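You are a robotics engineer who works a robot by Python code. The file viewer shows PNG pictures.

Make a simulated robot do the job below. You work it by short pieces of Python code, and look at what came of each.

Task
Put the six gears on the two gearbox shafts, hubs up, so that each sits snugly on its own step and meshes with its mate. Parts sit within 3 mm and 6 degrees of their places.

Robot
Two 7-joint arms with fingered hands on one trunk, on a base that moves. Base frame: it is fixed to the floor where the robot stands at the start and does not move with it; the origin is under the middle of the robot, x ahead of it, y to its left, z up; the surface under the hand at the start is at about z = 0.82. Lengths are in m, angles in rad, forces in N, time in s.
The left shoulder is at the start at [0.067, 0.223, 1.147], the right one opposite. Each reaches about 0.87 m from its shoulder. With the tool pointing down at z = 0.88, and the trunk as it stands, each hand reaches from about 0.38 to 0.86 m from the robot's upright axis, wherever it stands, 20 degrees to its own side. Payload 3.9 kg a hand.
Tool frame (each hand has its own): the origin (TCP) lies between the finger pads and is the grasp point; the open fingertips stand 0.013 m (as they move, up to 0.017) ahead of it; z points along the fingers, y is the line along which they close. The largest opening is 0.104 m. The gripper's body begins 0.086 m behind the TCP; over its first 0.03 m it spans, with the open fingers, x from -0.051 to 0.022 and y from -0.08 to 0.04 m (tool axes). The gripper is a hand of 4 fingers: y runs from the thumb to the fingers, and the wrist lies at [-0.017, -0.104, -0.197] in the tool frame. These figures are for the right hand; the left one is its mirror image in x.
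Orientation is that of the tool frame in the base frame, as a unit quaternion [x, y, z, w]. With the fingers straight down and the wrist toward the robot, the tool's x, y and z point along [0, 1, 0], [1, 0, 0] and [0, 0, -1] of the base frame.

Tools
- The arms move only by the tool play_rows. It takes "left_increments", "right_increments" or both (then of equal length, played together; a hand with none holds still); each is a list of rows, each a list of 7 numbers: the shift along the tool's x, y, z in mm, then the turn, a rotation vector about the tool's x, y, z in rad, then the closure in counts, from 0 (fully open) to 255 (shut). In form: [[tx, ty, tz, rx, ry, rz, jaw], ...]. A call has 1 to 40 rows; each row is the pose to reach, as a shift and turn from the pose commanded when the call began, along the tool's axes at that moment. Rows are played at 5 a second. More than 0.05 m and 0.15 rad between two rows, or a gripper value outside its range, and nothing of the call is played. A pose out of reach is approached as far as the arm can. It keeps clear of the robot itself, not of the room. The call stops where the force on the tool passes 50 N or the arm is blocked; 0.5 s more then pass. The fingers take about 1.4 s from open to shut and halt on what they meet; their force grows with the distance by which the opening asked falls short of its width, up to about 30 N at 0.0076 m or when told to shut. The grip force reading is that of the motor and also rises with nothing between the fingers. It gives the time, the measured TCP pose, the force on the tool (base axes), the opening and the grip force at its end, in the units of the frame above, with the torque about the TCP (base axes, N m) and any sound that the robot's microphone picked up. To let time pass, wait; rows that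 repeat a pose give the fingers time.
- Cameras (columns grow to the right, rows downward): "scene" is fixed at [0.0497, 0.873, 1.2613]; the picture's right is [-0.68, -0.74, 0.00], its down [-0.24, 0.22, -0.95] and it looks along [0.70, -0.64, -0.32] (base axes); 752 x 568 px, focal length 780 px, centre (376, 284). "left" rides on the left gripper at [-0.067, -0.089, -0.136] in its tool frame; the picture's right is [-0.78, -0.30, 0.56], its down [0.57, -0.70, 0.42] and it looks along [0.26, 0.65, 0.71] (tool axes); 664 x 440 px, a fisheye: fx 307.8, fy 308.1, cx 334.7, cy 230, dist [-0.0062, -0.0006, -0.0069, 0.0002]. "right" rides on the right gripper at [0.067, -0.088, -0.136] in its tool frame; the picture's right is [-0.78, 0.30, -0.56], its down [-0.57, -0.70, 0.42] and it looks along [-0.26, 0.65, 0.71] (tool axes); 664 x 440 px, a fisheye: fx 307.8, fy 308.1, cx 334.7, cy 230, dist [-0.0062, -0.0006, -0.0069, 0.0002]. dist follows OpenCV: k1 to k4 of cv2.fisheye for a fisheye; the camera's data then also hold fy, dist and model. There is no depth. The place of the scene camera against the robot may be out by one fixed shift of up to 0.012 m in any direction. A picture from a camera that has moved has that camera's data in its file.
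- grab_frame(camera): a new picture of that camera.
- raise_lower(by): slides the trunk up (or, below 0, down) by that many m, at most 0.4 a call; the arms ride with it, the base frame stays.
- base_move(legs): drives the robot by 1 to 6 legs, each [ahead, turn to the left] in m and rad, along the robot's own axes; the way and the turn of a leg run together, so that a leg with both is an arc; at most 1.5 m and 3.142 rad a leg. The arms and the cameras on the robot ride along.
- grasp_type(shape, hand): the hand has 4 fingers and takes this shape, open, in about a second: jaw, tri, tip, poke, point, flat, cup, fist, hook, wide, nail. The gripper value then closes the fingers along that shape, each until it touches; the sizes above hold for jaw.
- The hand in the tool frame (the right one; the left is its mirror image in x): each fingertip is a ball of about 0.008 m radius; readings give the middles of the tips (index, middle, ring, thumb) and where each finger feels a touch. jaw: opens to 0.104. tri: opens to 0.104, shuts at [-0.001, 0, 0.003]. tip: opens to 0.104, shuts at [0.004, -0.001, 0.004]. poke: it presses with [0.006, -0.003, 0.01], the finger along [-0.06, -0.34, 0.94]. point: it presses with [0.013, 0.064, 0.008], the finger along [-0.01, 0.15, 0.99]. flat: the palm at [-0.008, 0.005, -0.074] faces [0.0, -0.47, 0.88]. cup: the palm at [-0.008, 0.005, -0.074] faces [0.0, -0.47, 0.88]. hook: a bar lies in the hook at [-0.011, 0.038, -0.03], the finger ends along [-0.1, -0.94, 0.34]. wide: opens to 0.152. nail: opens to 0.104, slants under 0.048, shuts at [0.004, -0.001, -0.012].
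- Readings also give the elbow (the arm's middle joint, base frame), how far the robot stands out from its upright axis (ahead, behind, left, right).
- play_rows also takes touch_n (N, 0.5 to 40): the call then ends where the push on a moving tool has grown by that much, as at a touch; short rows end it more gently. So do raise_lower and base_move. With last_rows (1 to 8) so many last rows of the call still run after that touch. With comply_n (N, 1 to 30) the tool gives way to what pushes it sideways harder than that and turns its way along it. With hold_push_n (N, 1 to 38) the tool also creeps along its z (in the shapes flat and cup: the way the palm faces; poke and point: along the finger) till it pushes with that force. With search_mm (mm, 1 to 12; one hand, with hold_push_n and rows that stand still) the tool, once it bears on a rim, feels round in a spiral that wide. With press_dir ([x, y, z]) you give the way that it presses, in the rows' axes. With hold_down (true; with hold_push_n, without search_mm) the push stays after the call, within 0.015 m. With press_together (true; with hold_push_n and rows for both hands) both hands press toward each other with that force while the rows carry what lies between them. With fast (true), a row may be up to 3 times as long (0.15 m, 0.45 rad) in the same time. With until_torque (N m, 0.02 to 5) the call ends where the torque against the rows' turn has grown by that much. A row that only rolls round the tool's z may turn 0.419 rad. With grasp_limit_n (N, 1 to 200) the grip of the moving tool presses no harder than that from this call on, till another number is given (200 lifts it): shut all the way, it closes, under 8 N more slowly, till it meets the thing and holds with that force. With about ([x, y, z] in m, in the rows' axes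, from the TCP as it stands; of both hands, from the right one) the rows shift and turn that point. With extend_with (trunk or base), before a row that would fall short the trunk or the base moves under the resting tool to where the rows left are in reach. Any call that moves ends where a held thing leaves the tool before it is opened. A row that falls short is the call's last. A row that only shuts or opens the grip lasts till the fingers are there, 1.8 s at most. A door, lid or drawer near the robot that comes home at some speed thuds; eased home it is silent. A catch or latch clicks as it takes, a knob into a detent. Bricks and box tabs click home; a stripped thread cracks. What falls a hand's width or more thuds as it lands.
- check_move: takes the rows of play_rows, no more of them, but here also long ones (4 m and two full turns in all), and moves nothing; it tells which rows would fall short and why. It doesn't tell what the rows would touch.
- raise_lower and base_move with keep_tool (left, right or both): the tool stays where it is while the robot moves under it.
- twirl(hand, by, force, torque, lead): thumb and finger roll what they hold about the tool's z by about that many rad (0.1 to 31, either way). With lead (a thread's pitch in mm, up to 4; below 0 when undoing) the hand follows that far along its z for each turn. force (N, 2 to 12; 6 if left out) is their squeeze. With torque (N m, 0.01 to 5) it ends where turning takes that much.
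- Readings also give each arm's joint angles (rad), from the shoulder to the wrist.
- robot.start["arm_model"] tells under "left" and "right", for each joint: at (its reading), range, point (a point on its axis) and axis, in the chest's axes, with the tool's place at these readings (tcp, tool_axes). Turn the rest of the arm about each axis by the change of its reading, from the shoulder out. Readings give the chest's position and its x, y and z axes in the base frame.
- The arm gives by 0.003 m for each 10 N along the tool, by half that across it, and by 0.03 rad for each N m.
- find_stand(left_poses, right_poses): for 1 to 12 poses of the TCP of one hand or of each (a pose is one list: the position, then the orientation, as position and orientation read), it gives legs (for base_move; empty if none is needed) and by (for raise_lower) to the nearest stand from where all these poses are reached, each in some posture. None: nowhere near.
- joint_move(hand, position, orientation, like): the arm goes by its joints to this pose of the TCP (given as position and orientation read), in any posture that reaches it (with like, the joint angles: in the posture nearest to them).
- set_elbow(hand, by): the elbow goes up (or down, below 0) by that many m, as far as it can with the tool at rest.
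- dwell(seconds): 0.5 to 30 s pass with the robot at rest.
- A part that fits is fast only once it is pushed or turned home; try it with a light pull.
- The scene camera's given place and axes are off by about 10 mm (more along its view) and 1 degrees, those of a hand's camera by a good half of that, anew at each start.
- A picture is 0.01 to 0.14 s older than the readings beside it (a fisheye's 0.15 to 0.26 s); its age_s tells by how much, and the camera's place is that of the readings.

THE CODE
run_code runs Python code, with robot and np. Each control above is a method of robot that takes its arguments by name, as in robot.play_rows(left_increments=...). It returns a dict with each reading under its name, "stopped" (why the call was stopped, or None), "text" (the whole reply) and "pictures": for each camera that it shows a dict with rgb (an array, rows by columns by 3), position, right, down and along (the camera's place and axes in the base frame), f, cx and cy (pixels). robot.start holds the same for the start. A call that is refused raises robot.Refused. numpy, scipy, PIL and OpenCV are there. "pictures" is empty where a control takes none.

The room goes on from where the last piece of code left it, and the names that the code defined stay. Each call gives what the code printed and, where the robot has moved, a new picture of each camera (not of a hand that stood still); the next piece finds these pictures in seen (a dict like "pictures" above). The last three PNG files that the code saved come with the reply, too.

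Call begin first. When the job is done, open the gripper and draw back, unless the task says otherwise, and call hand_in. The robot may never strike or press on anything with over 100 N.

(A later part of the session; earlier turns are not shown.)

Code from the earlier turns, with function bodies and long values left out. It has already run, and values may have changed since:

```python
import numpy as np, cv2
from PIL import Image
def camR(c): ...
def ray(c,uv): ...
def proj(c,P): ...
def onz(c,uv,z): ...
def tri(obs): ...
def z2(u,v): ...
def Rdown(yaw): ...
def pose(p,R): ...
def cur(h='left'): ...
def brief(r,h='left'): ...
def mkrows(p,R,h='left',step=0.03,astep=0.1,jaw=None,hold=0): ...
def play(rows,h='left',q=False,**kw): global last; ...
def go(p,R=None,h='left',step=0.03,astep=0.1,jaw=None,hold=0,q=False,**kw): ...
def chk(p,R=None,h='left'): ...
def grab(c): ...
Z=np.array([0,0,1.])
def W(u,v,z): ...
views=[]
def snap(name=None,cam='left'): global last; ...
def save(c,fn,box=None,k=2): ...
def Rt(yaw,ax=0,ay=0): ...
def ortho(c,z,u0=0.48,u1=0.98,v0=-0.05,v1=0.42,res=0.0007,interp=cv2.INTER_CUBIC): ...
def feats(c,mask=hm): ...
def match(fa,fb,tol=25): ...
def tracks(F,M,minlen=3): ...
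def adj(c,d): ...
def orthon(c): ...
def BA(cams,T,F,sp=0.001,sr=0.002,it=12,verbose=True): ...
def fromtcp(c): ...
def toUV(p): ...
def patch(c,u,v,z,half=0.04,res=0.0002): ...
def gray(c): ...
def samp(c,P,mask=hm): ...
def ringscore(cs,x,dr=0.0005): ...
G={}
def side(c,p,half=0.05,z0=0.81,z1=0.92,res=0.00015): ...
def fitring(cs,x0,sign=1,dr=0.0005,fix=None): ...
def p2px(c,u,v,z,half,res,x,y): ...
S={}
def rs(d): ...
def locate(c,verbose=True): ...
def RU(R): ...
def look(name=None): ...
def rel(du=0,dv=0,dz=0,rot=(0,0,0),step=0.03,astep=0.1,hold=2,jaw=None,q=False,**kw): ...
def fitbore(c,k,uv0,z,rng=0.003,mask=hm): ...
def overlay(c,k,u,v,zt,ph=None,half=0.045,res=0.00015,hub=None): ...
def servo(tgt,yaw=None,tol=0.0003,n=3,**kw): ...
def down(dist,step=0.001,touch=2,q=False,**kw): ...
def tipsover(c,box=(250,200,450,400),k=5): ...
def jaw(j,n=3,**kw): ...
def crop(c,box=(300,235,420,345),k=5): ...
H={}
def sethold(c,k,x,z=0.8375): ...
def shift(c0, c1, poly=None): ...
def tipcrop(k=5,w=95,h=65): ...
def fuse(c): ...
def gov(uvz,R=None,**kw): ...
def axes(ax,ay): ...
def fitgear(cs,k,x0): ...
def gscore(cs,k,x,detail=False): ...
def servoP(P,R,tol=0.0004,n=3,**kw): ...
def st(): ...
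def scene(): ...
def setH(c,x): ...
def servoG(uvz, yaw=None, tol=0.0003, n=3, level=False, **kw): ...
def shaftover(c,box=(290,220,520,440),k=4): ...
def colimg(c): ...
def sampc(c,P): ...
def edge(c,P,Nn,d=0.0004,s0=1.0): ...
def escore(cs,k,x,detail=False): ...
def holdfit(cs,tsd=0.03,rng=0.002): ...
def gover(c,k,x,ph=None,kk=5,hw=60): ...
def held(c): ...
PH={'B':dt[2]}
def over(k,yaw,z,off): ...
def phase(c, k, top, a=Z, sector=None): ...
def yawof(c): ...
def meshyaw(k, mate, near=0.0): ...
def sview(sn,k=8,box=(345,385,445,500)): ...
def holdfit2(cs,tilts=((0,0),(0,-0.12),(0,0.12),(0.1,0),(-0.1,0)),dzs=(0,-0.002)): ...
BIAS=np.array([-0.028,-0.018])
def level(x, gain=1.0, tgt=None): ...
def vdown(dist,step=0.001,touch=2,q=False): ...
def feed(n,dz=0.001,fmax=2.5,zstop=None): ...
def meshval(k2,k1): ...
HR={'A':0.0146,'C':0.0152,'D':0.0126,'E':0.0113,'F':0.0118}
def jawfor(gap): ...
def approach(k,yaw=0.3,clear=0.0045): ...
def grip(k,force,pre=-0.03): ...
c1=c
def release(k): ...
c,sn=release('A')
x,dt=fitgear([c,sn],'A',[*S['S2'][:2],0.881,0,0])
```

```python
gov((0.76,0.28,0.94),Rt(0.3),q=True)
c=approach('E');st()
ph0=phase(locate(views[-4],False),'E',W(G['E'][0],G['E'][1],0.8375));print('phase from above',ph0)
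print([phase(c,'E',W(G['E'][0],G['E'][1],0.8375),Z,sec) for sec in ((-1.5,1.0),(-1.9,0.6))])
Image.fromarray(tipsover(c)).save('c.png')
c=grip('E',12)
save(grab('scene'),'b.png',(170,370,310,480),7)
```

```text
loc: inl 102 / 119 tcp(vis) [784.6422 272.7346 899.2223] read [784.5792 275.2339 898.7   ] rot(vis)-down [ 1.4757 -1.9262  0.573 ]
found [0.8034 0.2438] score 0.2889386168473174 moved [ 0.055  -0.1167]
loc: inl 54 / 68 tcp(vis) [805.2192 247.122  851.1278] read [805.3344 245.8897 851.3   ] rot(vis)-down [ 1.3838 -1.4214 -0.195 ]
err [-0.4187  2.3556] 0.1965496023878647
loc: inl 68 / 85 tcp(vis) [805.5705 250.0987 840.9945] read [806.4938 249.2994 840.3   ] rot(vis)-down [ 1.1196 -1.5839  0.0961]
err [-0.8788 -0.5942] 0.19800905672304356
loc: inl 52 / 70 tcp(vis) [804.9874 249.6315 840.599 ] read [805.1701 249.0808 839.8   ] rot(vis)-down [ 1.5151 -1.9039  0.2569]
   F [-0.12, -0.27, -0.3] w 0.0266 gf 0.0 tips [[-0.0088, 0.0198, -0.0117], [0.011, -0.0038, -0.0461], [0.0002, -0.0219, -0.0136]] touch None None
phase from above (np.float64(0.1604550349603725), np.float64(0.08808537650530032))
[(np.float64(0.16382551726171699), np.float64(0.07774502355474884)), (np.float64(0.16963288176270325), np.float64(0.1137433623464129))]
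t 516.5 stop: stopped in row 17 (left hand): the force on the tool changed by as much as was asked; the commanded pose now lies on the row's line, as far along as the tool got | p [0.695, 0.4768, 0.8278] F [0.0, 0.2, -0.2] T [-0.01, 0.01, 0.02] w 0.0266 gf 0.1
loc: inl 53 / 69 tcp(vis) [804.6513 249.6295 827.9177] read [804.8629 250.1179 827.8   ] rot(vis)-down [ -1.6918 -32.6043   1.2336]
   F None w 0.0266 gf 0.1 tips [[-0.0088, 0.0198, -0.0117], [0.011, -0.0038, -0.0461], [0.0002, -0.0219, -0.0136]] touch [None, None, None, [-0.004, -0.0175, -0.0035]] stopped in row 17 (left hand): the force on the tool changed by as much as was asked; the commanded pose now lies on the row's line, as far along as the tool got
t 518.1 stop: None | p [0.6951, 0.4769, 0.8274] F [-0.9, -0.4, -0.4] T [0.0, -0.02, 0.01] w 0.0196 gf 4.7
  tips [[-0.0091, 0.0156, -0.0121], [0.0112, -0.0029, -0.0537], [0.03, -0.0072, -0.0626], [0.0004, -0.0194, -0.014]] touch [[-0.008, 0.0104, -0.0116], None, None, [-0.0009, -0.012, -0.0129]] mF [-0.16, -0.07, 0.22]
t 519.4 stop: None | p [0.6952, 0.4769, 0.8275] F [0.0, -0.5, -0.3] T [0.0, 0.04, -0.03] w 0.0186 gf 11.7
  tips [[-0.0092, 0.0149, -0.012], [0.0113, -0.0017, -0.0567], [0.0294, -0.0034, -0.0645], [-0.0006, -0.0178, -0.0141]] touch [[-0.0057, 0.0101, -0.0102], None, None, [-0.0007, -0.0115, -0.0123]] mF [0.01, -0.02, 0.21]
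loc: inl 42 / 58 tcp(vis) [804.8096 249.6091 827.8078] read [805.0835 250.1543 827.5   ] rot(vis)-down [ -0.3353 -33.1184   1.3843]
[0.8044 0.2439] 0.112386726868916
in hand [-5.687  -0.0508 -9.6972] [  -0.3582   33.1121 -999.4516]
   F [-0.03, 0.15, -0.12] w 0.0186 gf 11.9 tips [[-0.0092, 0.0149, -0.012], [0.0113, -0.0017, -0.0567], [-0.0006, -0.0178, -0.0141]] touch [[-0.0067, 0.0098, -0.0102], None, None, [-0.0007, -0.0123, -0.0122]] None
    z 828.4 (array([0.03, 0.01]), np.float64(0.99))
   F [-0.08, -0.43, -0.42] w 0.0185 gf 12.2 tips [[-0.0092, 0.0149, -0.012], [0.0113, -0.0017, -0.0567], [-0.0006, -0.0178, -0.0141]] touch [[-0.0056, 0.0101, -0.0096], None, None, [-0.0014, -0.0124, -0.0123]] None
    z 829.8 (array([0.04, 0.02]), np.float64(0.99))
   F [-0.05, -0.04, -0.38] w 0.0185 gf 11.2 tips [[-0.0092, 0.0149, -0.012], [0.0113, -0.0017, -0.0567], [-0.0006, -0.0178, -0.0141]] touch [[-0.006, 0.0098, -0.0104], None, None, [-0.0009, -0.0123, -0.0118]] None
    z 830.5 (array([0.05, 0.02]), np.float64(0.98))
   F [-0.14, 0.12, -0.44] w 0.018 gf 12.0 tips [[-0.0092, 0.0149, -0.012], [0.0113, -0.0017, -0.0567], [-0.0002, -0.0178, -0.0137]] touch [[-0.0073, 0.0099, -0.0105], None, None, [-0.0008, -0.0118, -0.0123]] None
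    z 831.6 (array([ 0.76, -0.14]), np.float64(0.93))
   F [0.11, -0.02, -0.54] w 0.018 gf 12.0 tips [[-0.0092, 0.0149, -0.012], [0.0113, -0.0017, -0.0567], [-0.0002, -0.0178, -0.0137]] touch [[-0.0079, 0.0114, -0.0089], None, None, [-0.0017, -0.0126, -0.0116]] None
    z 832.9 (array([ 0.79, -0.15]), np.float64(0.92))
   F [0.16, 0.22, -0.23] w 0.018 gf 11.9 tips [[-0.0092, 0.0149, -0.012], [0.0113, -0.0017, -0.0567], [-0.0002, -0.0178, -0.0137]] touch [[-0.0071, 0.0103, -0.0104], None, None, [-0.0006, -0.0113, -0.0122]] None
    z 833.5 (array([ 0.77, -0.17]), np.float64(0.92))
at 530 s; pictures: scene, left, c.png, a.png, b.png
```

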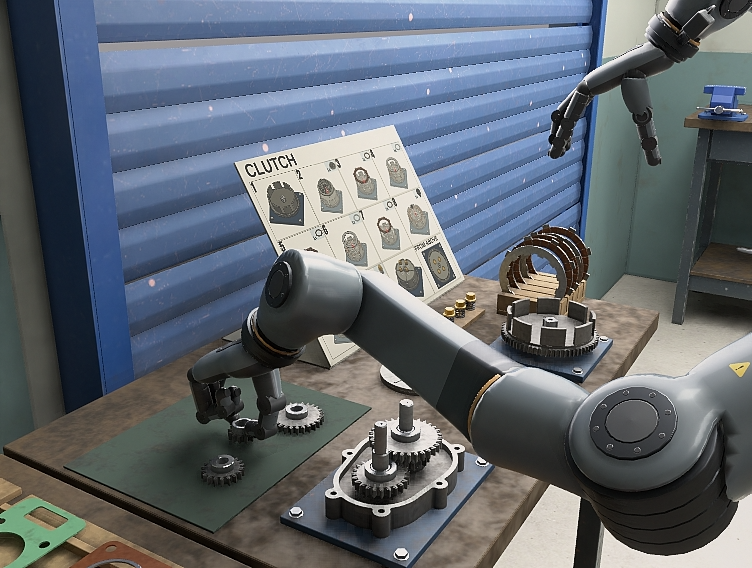

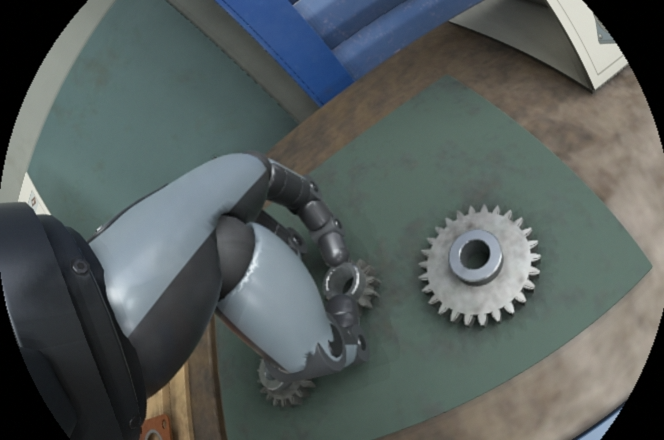

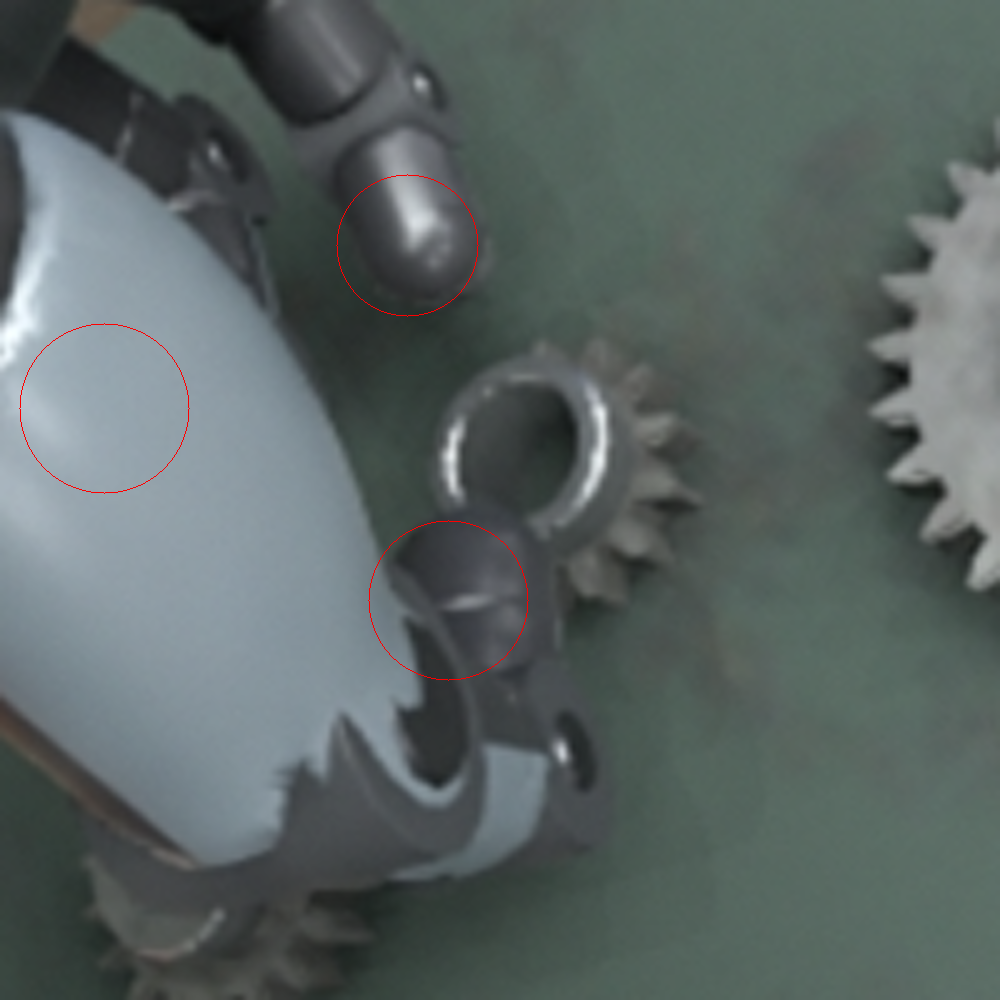

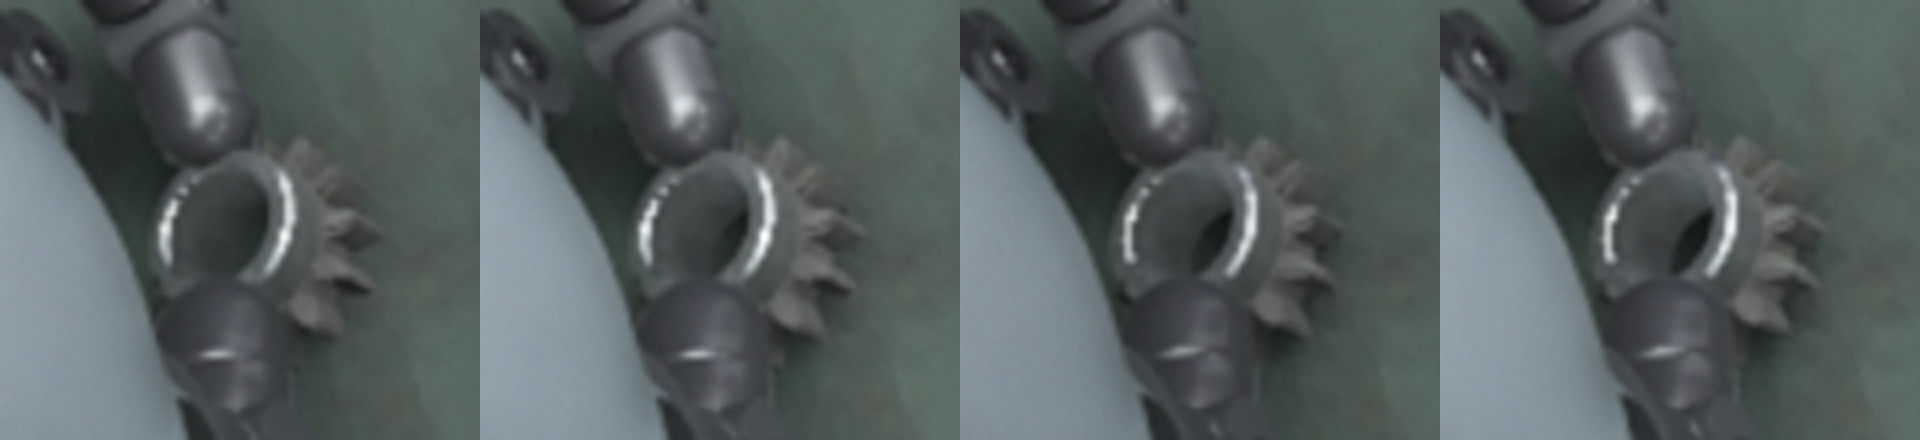

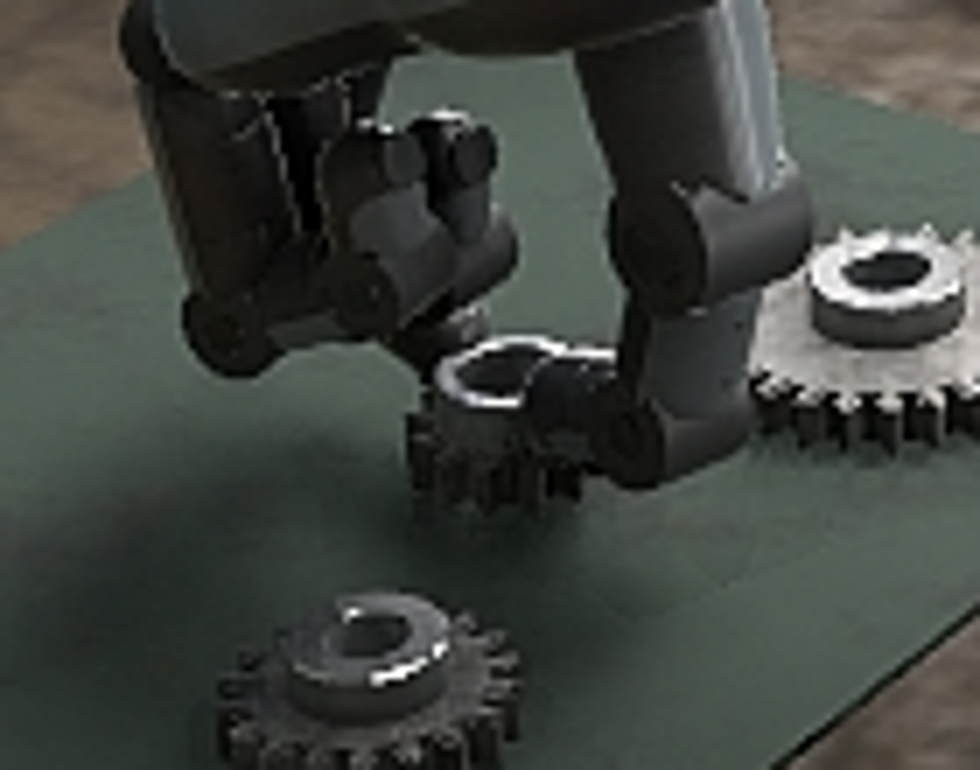

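```python
c0=H['ref'];top0=c0['vp']+c0['vR']@H['p']
print([phase(c0,'E',top0,Z,sec) for sec in ((-1.5,0.8),(-1.9,0.6))])
H['ph']=phase(c0,'E',top0,Z,(-1.7,0.8))[0]-yawof(c0)
yw=meshyaw('E','A');print('yaw',yw);c1=c
rel(0,0,0.02,step=0.004,hold=0,q=True)
rel(-0.05,0.02,0.02,rot=(0,0,yw-yawof(c)),step=0.006,astep=0.03,hold=4,q=True);st();c=look();print(shift(c1,c))
rel(-0.005,0,0.932-c['vp'][2],step=0.006,hold=0,q=True)
t,b,a=held(c)
rel(S['S1'][0]-b[0]+0.005,S['S1'][1]-b[1],0,step=0.006,hold=4,q=True);st();c=look();print(shift(c1,c),held(c))
sn=scene();x,dt=holdfit2([c,sn],tilts=((-0.03,-0.02),(-0.03,-0.1),(0.05,-0.02),(-0.1,-0.02)),dzs=(0,-0.0015))
Image.fromarray(np.hstack([gover(c,'E',x,dt[2],8,50),gover(sn,'E',x,dt[2],10,40)])).save('a.png')
```

```text
[(np.float64(0.044649197609875894), np.float64(0.07517913725858397)), (np.float64(0.05099641073326119), np.float64(0.10389637437536105))]
yaw 0.03621796954471476
   F [0.09, 0.31, -0.59] w 0.018 gf 11.6 tips [[-0.0092, 0.0149, -0.012], [0.0113, -0.0017, -0.0567], [-0.0002, -0.0178, -0.0137]] touch [[-0.0073, 0.0099, -0.0101], None, None, [-0.0005, -0.0118, -0.0121]] None
loc: inl 55 / 82 tcp(vis) [754.6754 269.6469 873.6438] read [755.1235 268.3303 873.3   ] rot(vis)-down [ -3.1127 -29.4286  37.3748]
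(array([0.14, 0.14]), np.float64(0.77))
   F [0.28, -0.06, -0.49] w 0.018 gf 12.4 tips [[-0.0092, 0.0149, -0.012], [0.0113, -0.0017, -0.0567], [-0.0002, -0.0178, -0.0137]] touch [[-0.0067, 0.0101, -0.0092], None, None, [-0.0013, -0.0122, -0.0124]] None
loc: inl 190 / 229 tcp(vis) [613.0441 279.3319 931.9358] read [614.0875 278.3572 931.6   ] rot(vis)-down [ -3.8997 -29.0617  36.7756]
(array([0.39, 0.14]), np.float64(0.67)) (array([0.6129, 0.2737, 0.9417]), array([0.6129, 0.2736, 0.9247]), array([0.004 , 0.0042, 1.    ]))
   1.731 [613.1 272.6 939.9  37.4 -32.7]
   1.728 [613.3 272.7 940.   49.7 -25.5]
   1.714 [613.2 272.8 940.   68.5 -30.5]
at 542 s; pictures: scene, left, a.png
```

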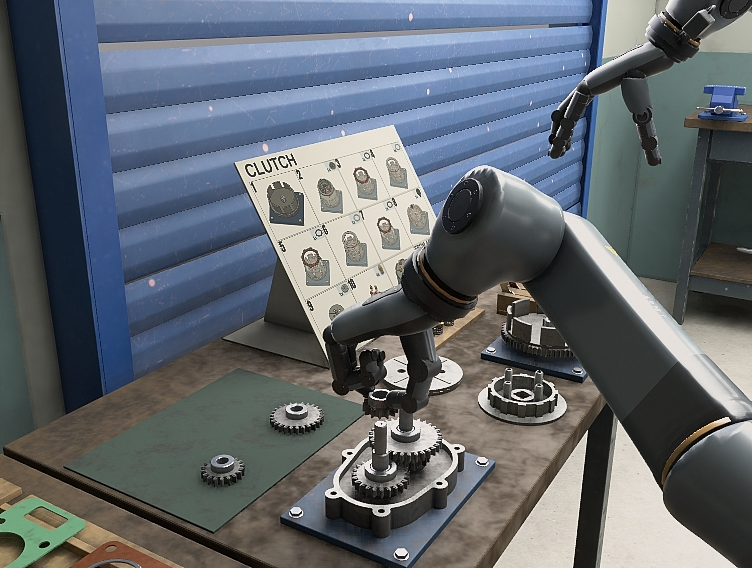

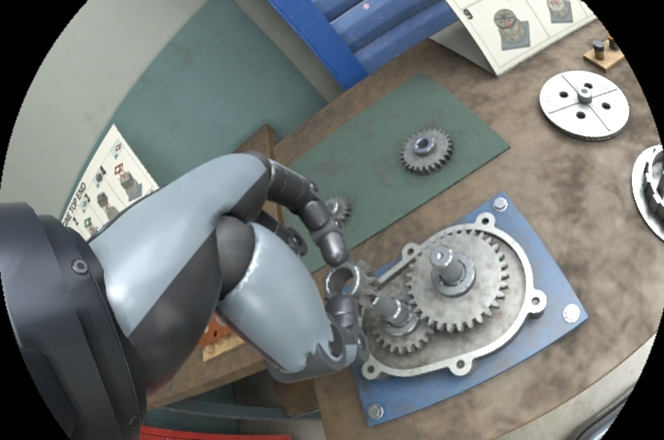

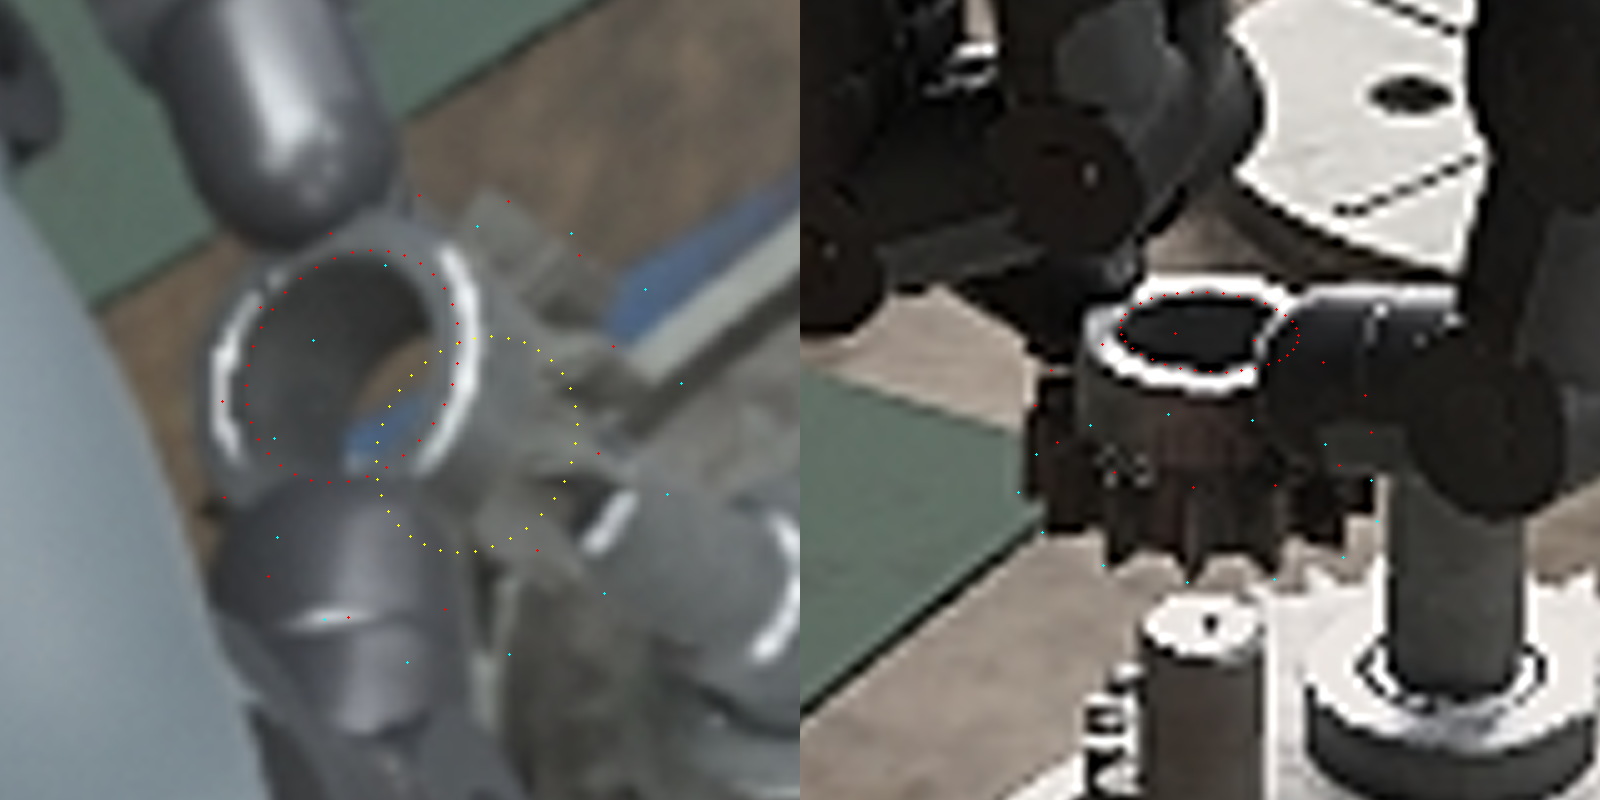

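```python
setH(c,np.r_[0.6130,0.2732,0.9408,0,0]);c1=c
rel(0.0003,-0.0005,-0.009,step=0.002,hold=2,q=True);c=look();print(held(c),shift(c1,c))
vdown(0.022,0.0015,2.0);rel(hold=3,q=True);st()
c=look();sn=scene();print(held(c));x,dt=holdfit2([c,sn],tilts=((-0.03,-0.02),(0.03,0.02),(-0.03,-0.1)),dzs=(0,-0.001))
print([phase(c,'E',W(*held(c)[0]),Z,sec) for sec in ((-1.5,0.8),(-1.9,0.6))],H['ph']+yawof(c))
Image.fromarray(np.hstack([shaftover(c,(300,230,415,345),8),sview(sn,10,(345,385,435,477))])).save('a.png')
```

```text
in hand [-6.1654 -0.0129 -8.841 ] [  -4.4325   28.9792 -999.5702]
loc: inl 193 / 232 tcp(vis) [612.8978 279.062  922.8516] read [612.7204 278.6753 923.2   ] rot(vis)-down [ -4.0915 -28.2221  36.4565]
(array([0.6129, 0.2729, 0.9317]), array([0.6128, 0.2729, 0.9147]), array([0.0008, 0.0002, 1.    ])) (array([ 0.02, -0.01]), np.float64(0.98))
t 546.8 stop: None | p [0.5045, 0.4481, 0.9004] F [-0.2, -0.3, 0.8] T [-0.02, -0.04, 0.01] w 0.018 gf 11.4
   F [-0.13, -0.08, 0.03] w 0.018 gf 12.1 tips [[-0.0092, 0.0149, -0.012], [0.0113, -0.0017, -0.0567], [-0.0002, -0.0178, -0.0137]] touch [[-0.0065, 0.0103, -0.0095], None, None, [-0.0019, -0.0121, -0.0123]] None
loc: inl 193 / 230 tcp(vis) [613.5706 278.6248 901.1345] read [614.3603 278.9008 900.5   ] rot(vis)-down [ -3.7833 -28.0892  36.3412]
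(array([0.6135, 0.2725, 0.91  ]), array([0.6135, 0.2725, 0.893 ]), array([ 0.001 , -0.0001,  1.    ]))
   1.853 [613.8 272.4 909.   14.  -14.9]
   1.837 [613.8 272.3 909.    1.5 -21.6]
   1.832 [613.6 272.4 909.3  31.2   5.9]
[(np.float64(0.11057610791250674), np.float64(0.06545340202715917)), (np.float64(0.10367480510646444), np.float64(0.09646175769802977))] 0.08166543569501195
at 548 s; pictures: scene, left, a.png
```

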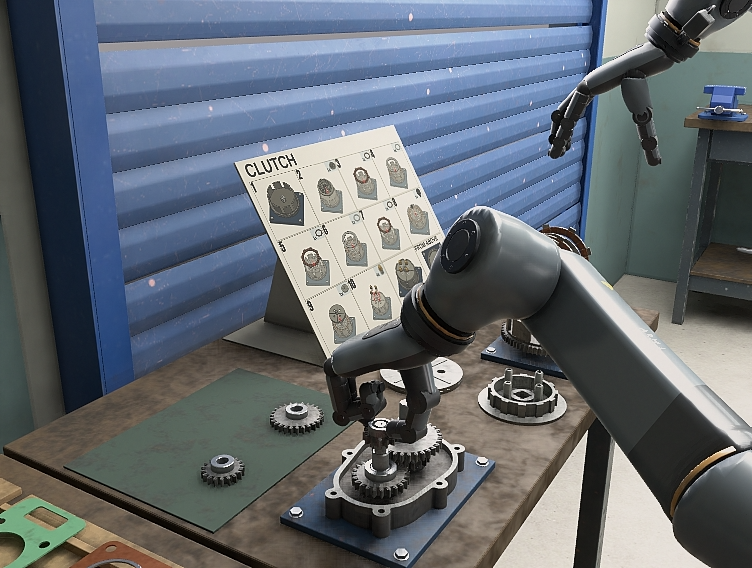

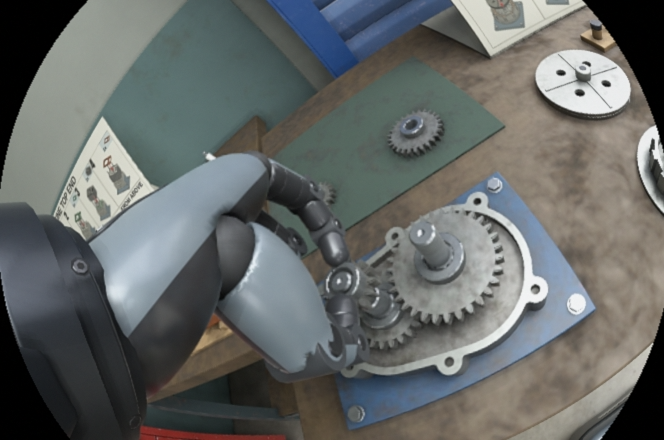

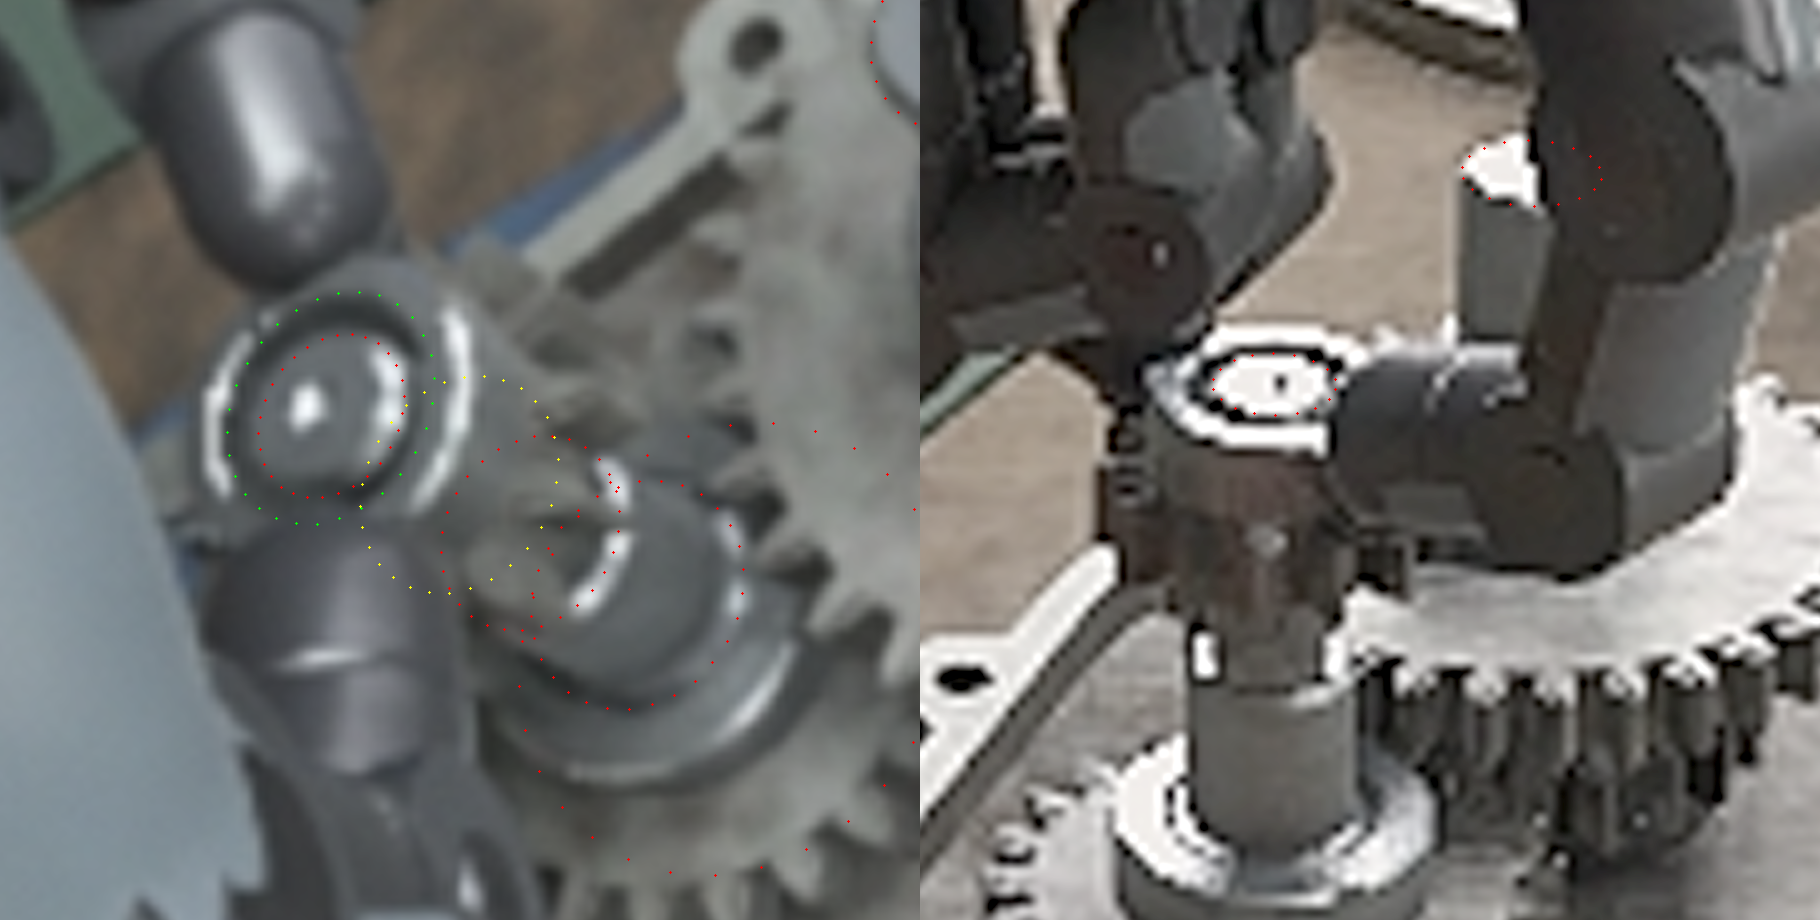

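```python
rel(-0.0004,0.0001,-0.008,rot=(0,0,-0.008),step=0.0015,hold=4,q=True);st()
c=feed(25,fmax=2.0);st();sn=scene()
Image.fromarray(np.hstack([shaftover(c,(300,210,430,340),7),sview(sn,10,(345,395,435,486))])).save('a.png')
```

```text
F [-0.05, -0.11, -0.36] w 0.018 gf 12.2 tips [[-0.0092, 0.0149, -0.012], [0.0113, -0.0017, -0.0567], [-0.0002, -0.0178, -0.0137]] touch [[-0.0073, 0.0099, -0.0103], None, None, [-0.0008, -0.0116, -0.0122]] None
F [-0.1 -0.  -0.7] bot [613.2 272.7 883.6] T [-0.01, 0.02, -0.01] w 0.018 None
F [-0.2 -0.1 -0.7] bot [613.3 272.6 883.4] T [0.01, 0.0, 0.02] w 0.018 None
F [ 0.1 -0.1 -0.4] bot [613.3 272.7 882.1] T [-0.04, 0.03, -0.01] w 0.018 None
F [-0.1  0.4 -0.5] bot [613.5 272.7 880.9] T [0.01, 0.01, 0.0] w 0.018 None
F [ 0.2  0.3 -0.5] bot [613.  272.3 880.2] T [0.0, -0.01, 0.02] w 0.0179 None
F [-0.1  0.  -0.2] bot [613.1 272.3 878.9] T [0.0, 0.02, -0.03] w 0.0179 None
F [-0.3 -0.1 -0.4] bot [613.3 272.3 877.4] T [-0.02, 0.01, 0.0] w 0.0179 None
F [-0.1 -0.3 -0.2] bot [613.3 272.9 877. ] T [0.01, 0.01, 0.01] w 0.0184 None
F [-0.2 -0.2 -0.1] bot [613.5 273.  876.2] T [-0.03, 0.01, 0.02] w 0.0184 None
F [ 0.1  0.1 -0.3] bot [613.2 272.9 875.3] T [0.05, -0.03, 0.02] w 0.0179 None
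F [-0.3 -0.3 -0.4] bot [613.4 272.7 874. ] T [0.04, 0.04, -0.03] w 0.0179 None
F [-0.5 -0.2 -0.2] bot [613.6 272.8 873.6] T [-0.03, 0.02, 0.0] w 0.0179 None
F [-0.1 -0.2 -0.3] bot [613.6 272.7 872.1] T [0.01, 0.02, 0.04] w 0.0179 None
F [-0.3 -0.1 -0.3] bot [613.7 272.7 871.1] T [0.01, 0.0, -0.01] w 0.0179 None
F [-0.3  0.3 -0.2] bot [613.6 272.7 869.8] T [-0.01, 0.0, 0.02] w 0.0179 None
F [-0.9 -0.2 -0.2] bot [613.6 272.7 868.6] T [-0.02, 0.0, -0.02] w 0.0179 None
F [ 0.3  0.  -0.2] bot [613.  272.3 868.3] T [-0.02, -0.01, 0.02] w 0.0179 None
F [-0.1  0.  -0.5] bot [613.1 272.3 867. ] T [-0.03, 0.04, 0.01] w 0.0179 None
F [ 0.4 -0.3 -0. ] bot [613.3 272.7 865.7] T [-0.01, -0.02, -0.02] w 0.0179 None
F [ 0.1 -0.6  0.5] bot [613.4 272.8 864.6] T [-0.01, -0.02, 0.0] w 0.0179 None
F [1.  0.8 2.1] bot [613.1 272.4 864.2] T [0.02, 0.02, 0.0] w 0.0177 None
   F [0.7, 1.1, 2.07] w 0.0177 gf 12.1 tips [[-0.0092, 0.0149, -0.012], [0.0113, -0.0017, -0.0567], [0.0004, -0.0179, -0.0128]] touch [[-0.0065, 0.0099, -0.0085], None, None, [-0.0005, -0.0121, -0.0111]] None
at 573 s; pictures: scene, left, a.png
```

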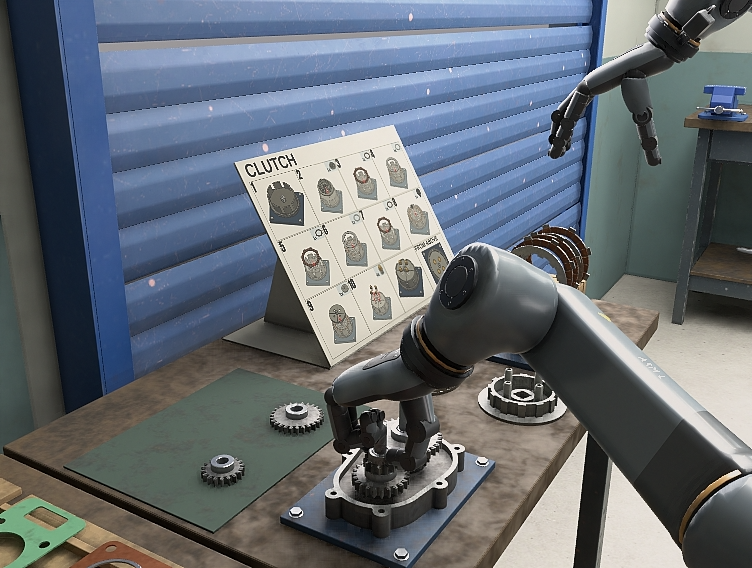

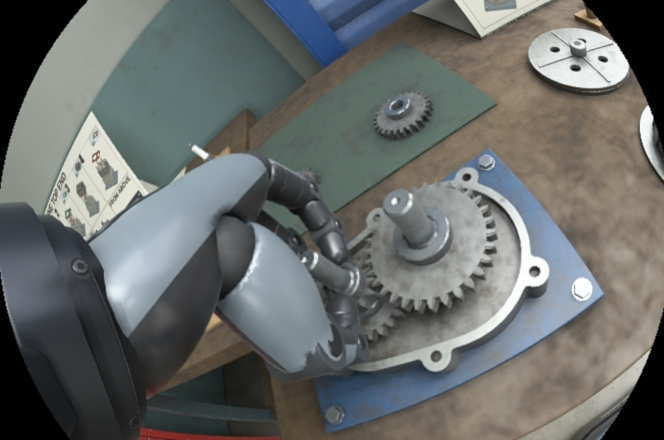

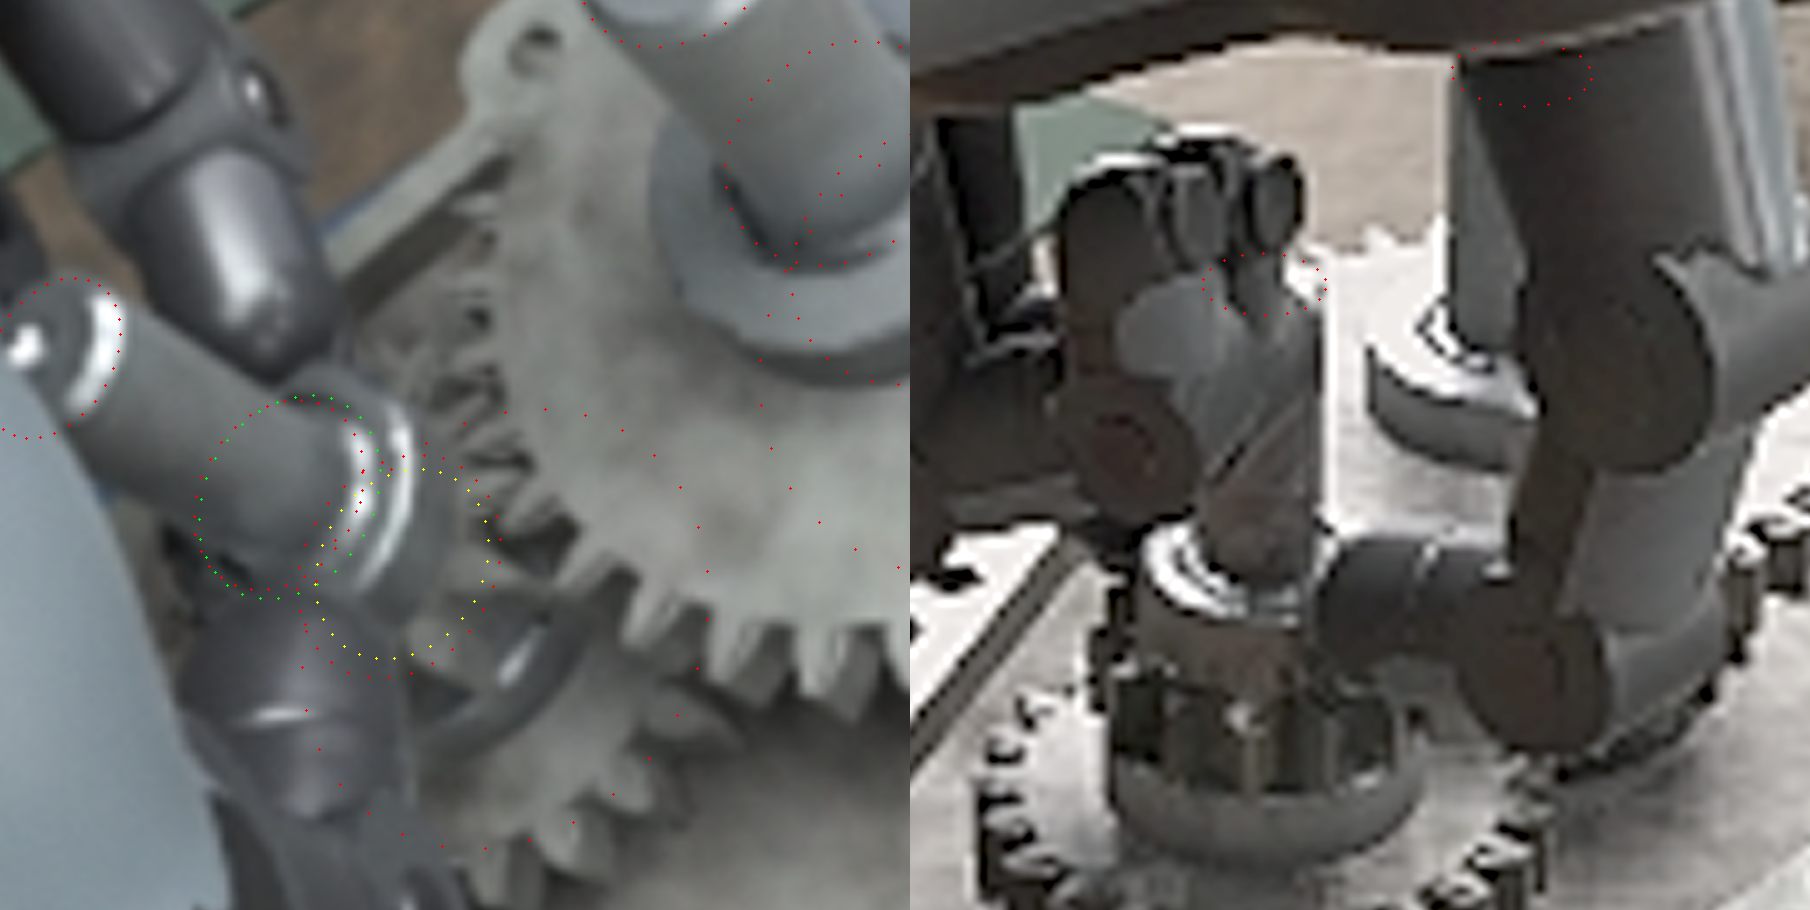

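```python
c,sn=release('E')
PH['A']=phase(c,'A',W(*S['S2'][:2],0.8812))[0];PH['E']=phase(c,'E',W(*S['S1'][:2],0.8812),Z,(np.pi,1.6))[0];print(PH,meshval('A','E'))
Image.fromarray(np.hstack([cv2.resize(patch(c,0.6125,0.243,0.873,0.06,0.00013),(920,920)),sview(sn,8,(350,385,450,500))])).save('c.png')
gov((0.74,0.22,0.94),Rt(0.3),q=True)
c=approach('D');st()
Image.fromarray(tipsover(c)).save('b.png')
```

```text
t 575.2 stop: None | p [0.5049, 0.4486, 0.8732] F [-1.4, -0.9, 0.7] T [0.0, 0.0, 0.0] w 0.031 gf 0.0
  tips [[-0.0091, 0.0224, -0.0125], [0.0112, -0.0038, -0.0456], [0.0304, -0.0074, -0.0546], [0.0004, -0.0242, -0.0128]] touch None mF [0.18, -0.02, -0.14]
t 578.9 stop: None | p [0.5031, 0.4488, 0.9327] F [-0.5, 0.0, -0.4] T [0.0, 0.03, -0.02] w 0.031 gf 0.0
loc: inl 247 / 267 tcp(vis) [646.0708 308.4827 965.5046] read [647.4377 308.3406 964.9   ] rot(vis)-down [-0.6571 -2.1672  2.2826]
{'B': np.float64(0.03176565248888442), 'C': np.float64(-0.06534098188458506), 'A': np.float64(-0.07475115017984822), 'E': np.float64(0.10416671374953354)} 0.4411433784752248
loc: inl 94 / 124 tcp(vis) [756.4296 208.8894 901.0569] read [756.9966 208.4001 900.7   ] rot(vis)-down [-3.0184 -6.5665  2.5685]
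found [0.7768 0.1781] score 0.28998198652744506 moved [ 0.5641 -0.3315]
loc: inl 43 / 81 tcp(vis) [779.2057 184.5193 850.1935] read [779.2747 184.656  851.2   ] rot(vis)-down [-0.1136 -5.3834 -6.7196]
err [-0.9617 -0.6748] 0.22223025049664683
loc: inl 39 / 79 tcp(vis) [777.9443 183.4949 840.9522] read [777.8761 183.5185 840.    ] rot(vis)-down [-0.3567 -6.1254 -6.5702]
err [0.213  0.1119] 0.17037371141202318
loc: inl 47 / 79 tcp(vis) [778.8915 183.9636 840.4963] read [778.9744 185.3769 840.8   ] rot(vis)-down [-1.24   -8.0938 -6.1731]
   F [-0.22, 0.19, -0.09] w 0.0298 gf 0.1 tips [[-0.0089, 0.0207, -0.012], [0.0112, -0.0038, -0.0456], [-0.0002, -0.0225, -0.013]] touch None None
at 587 s; pictures: scene, left, c.png, b.png
```

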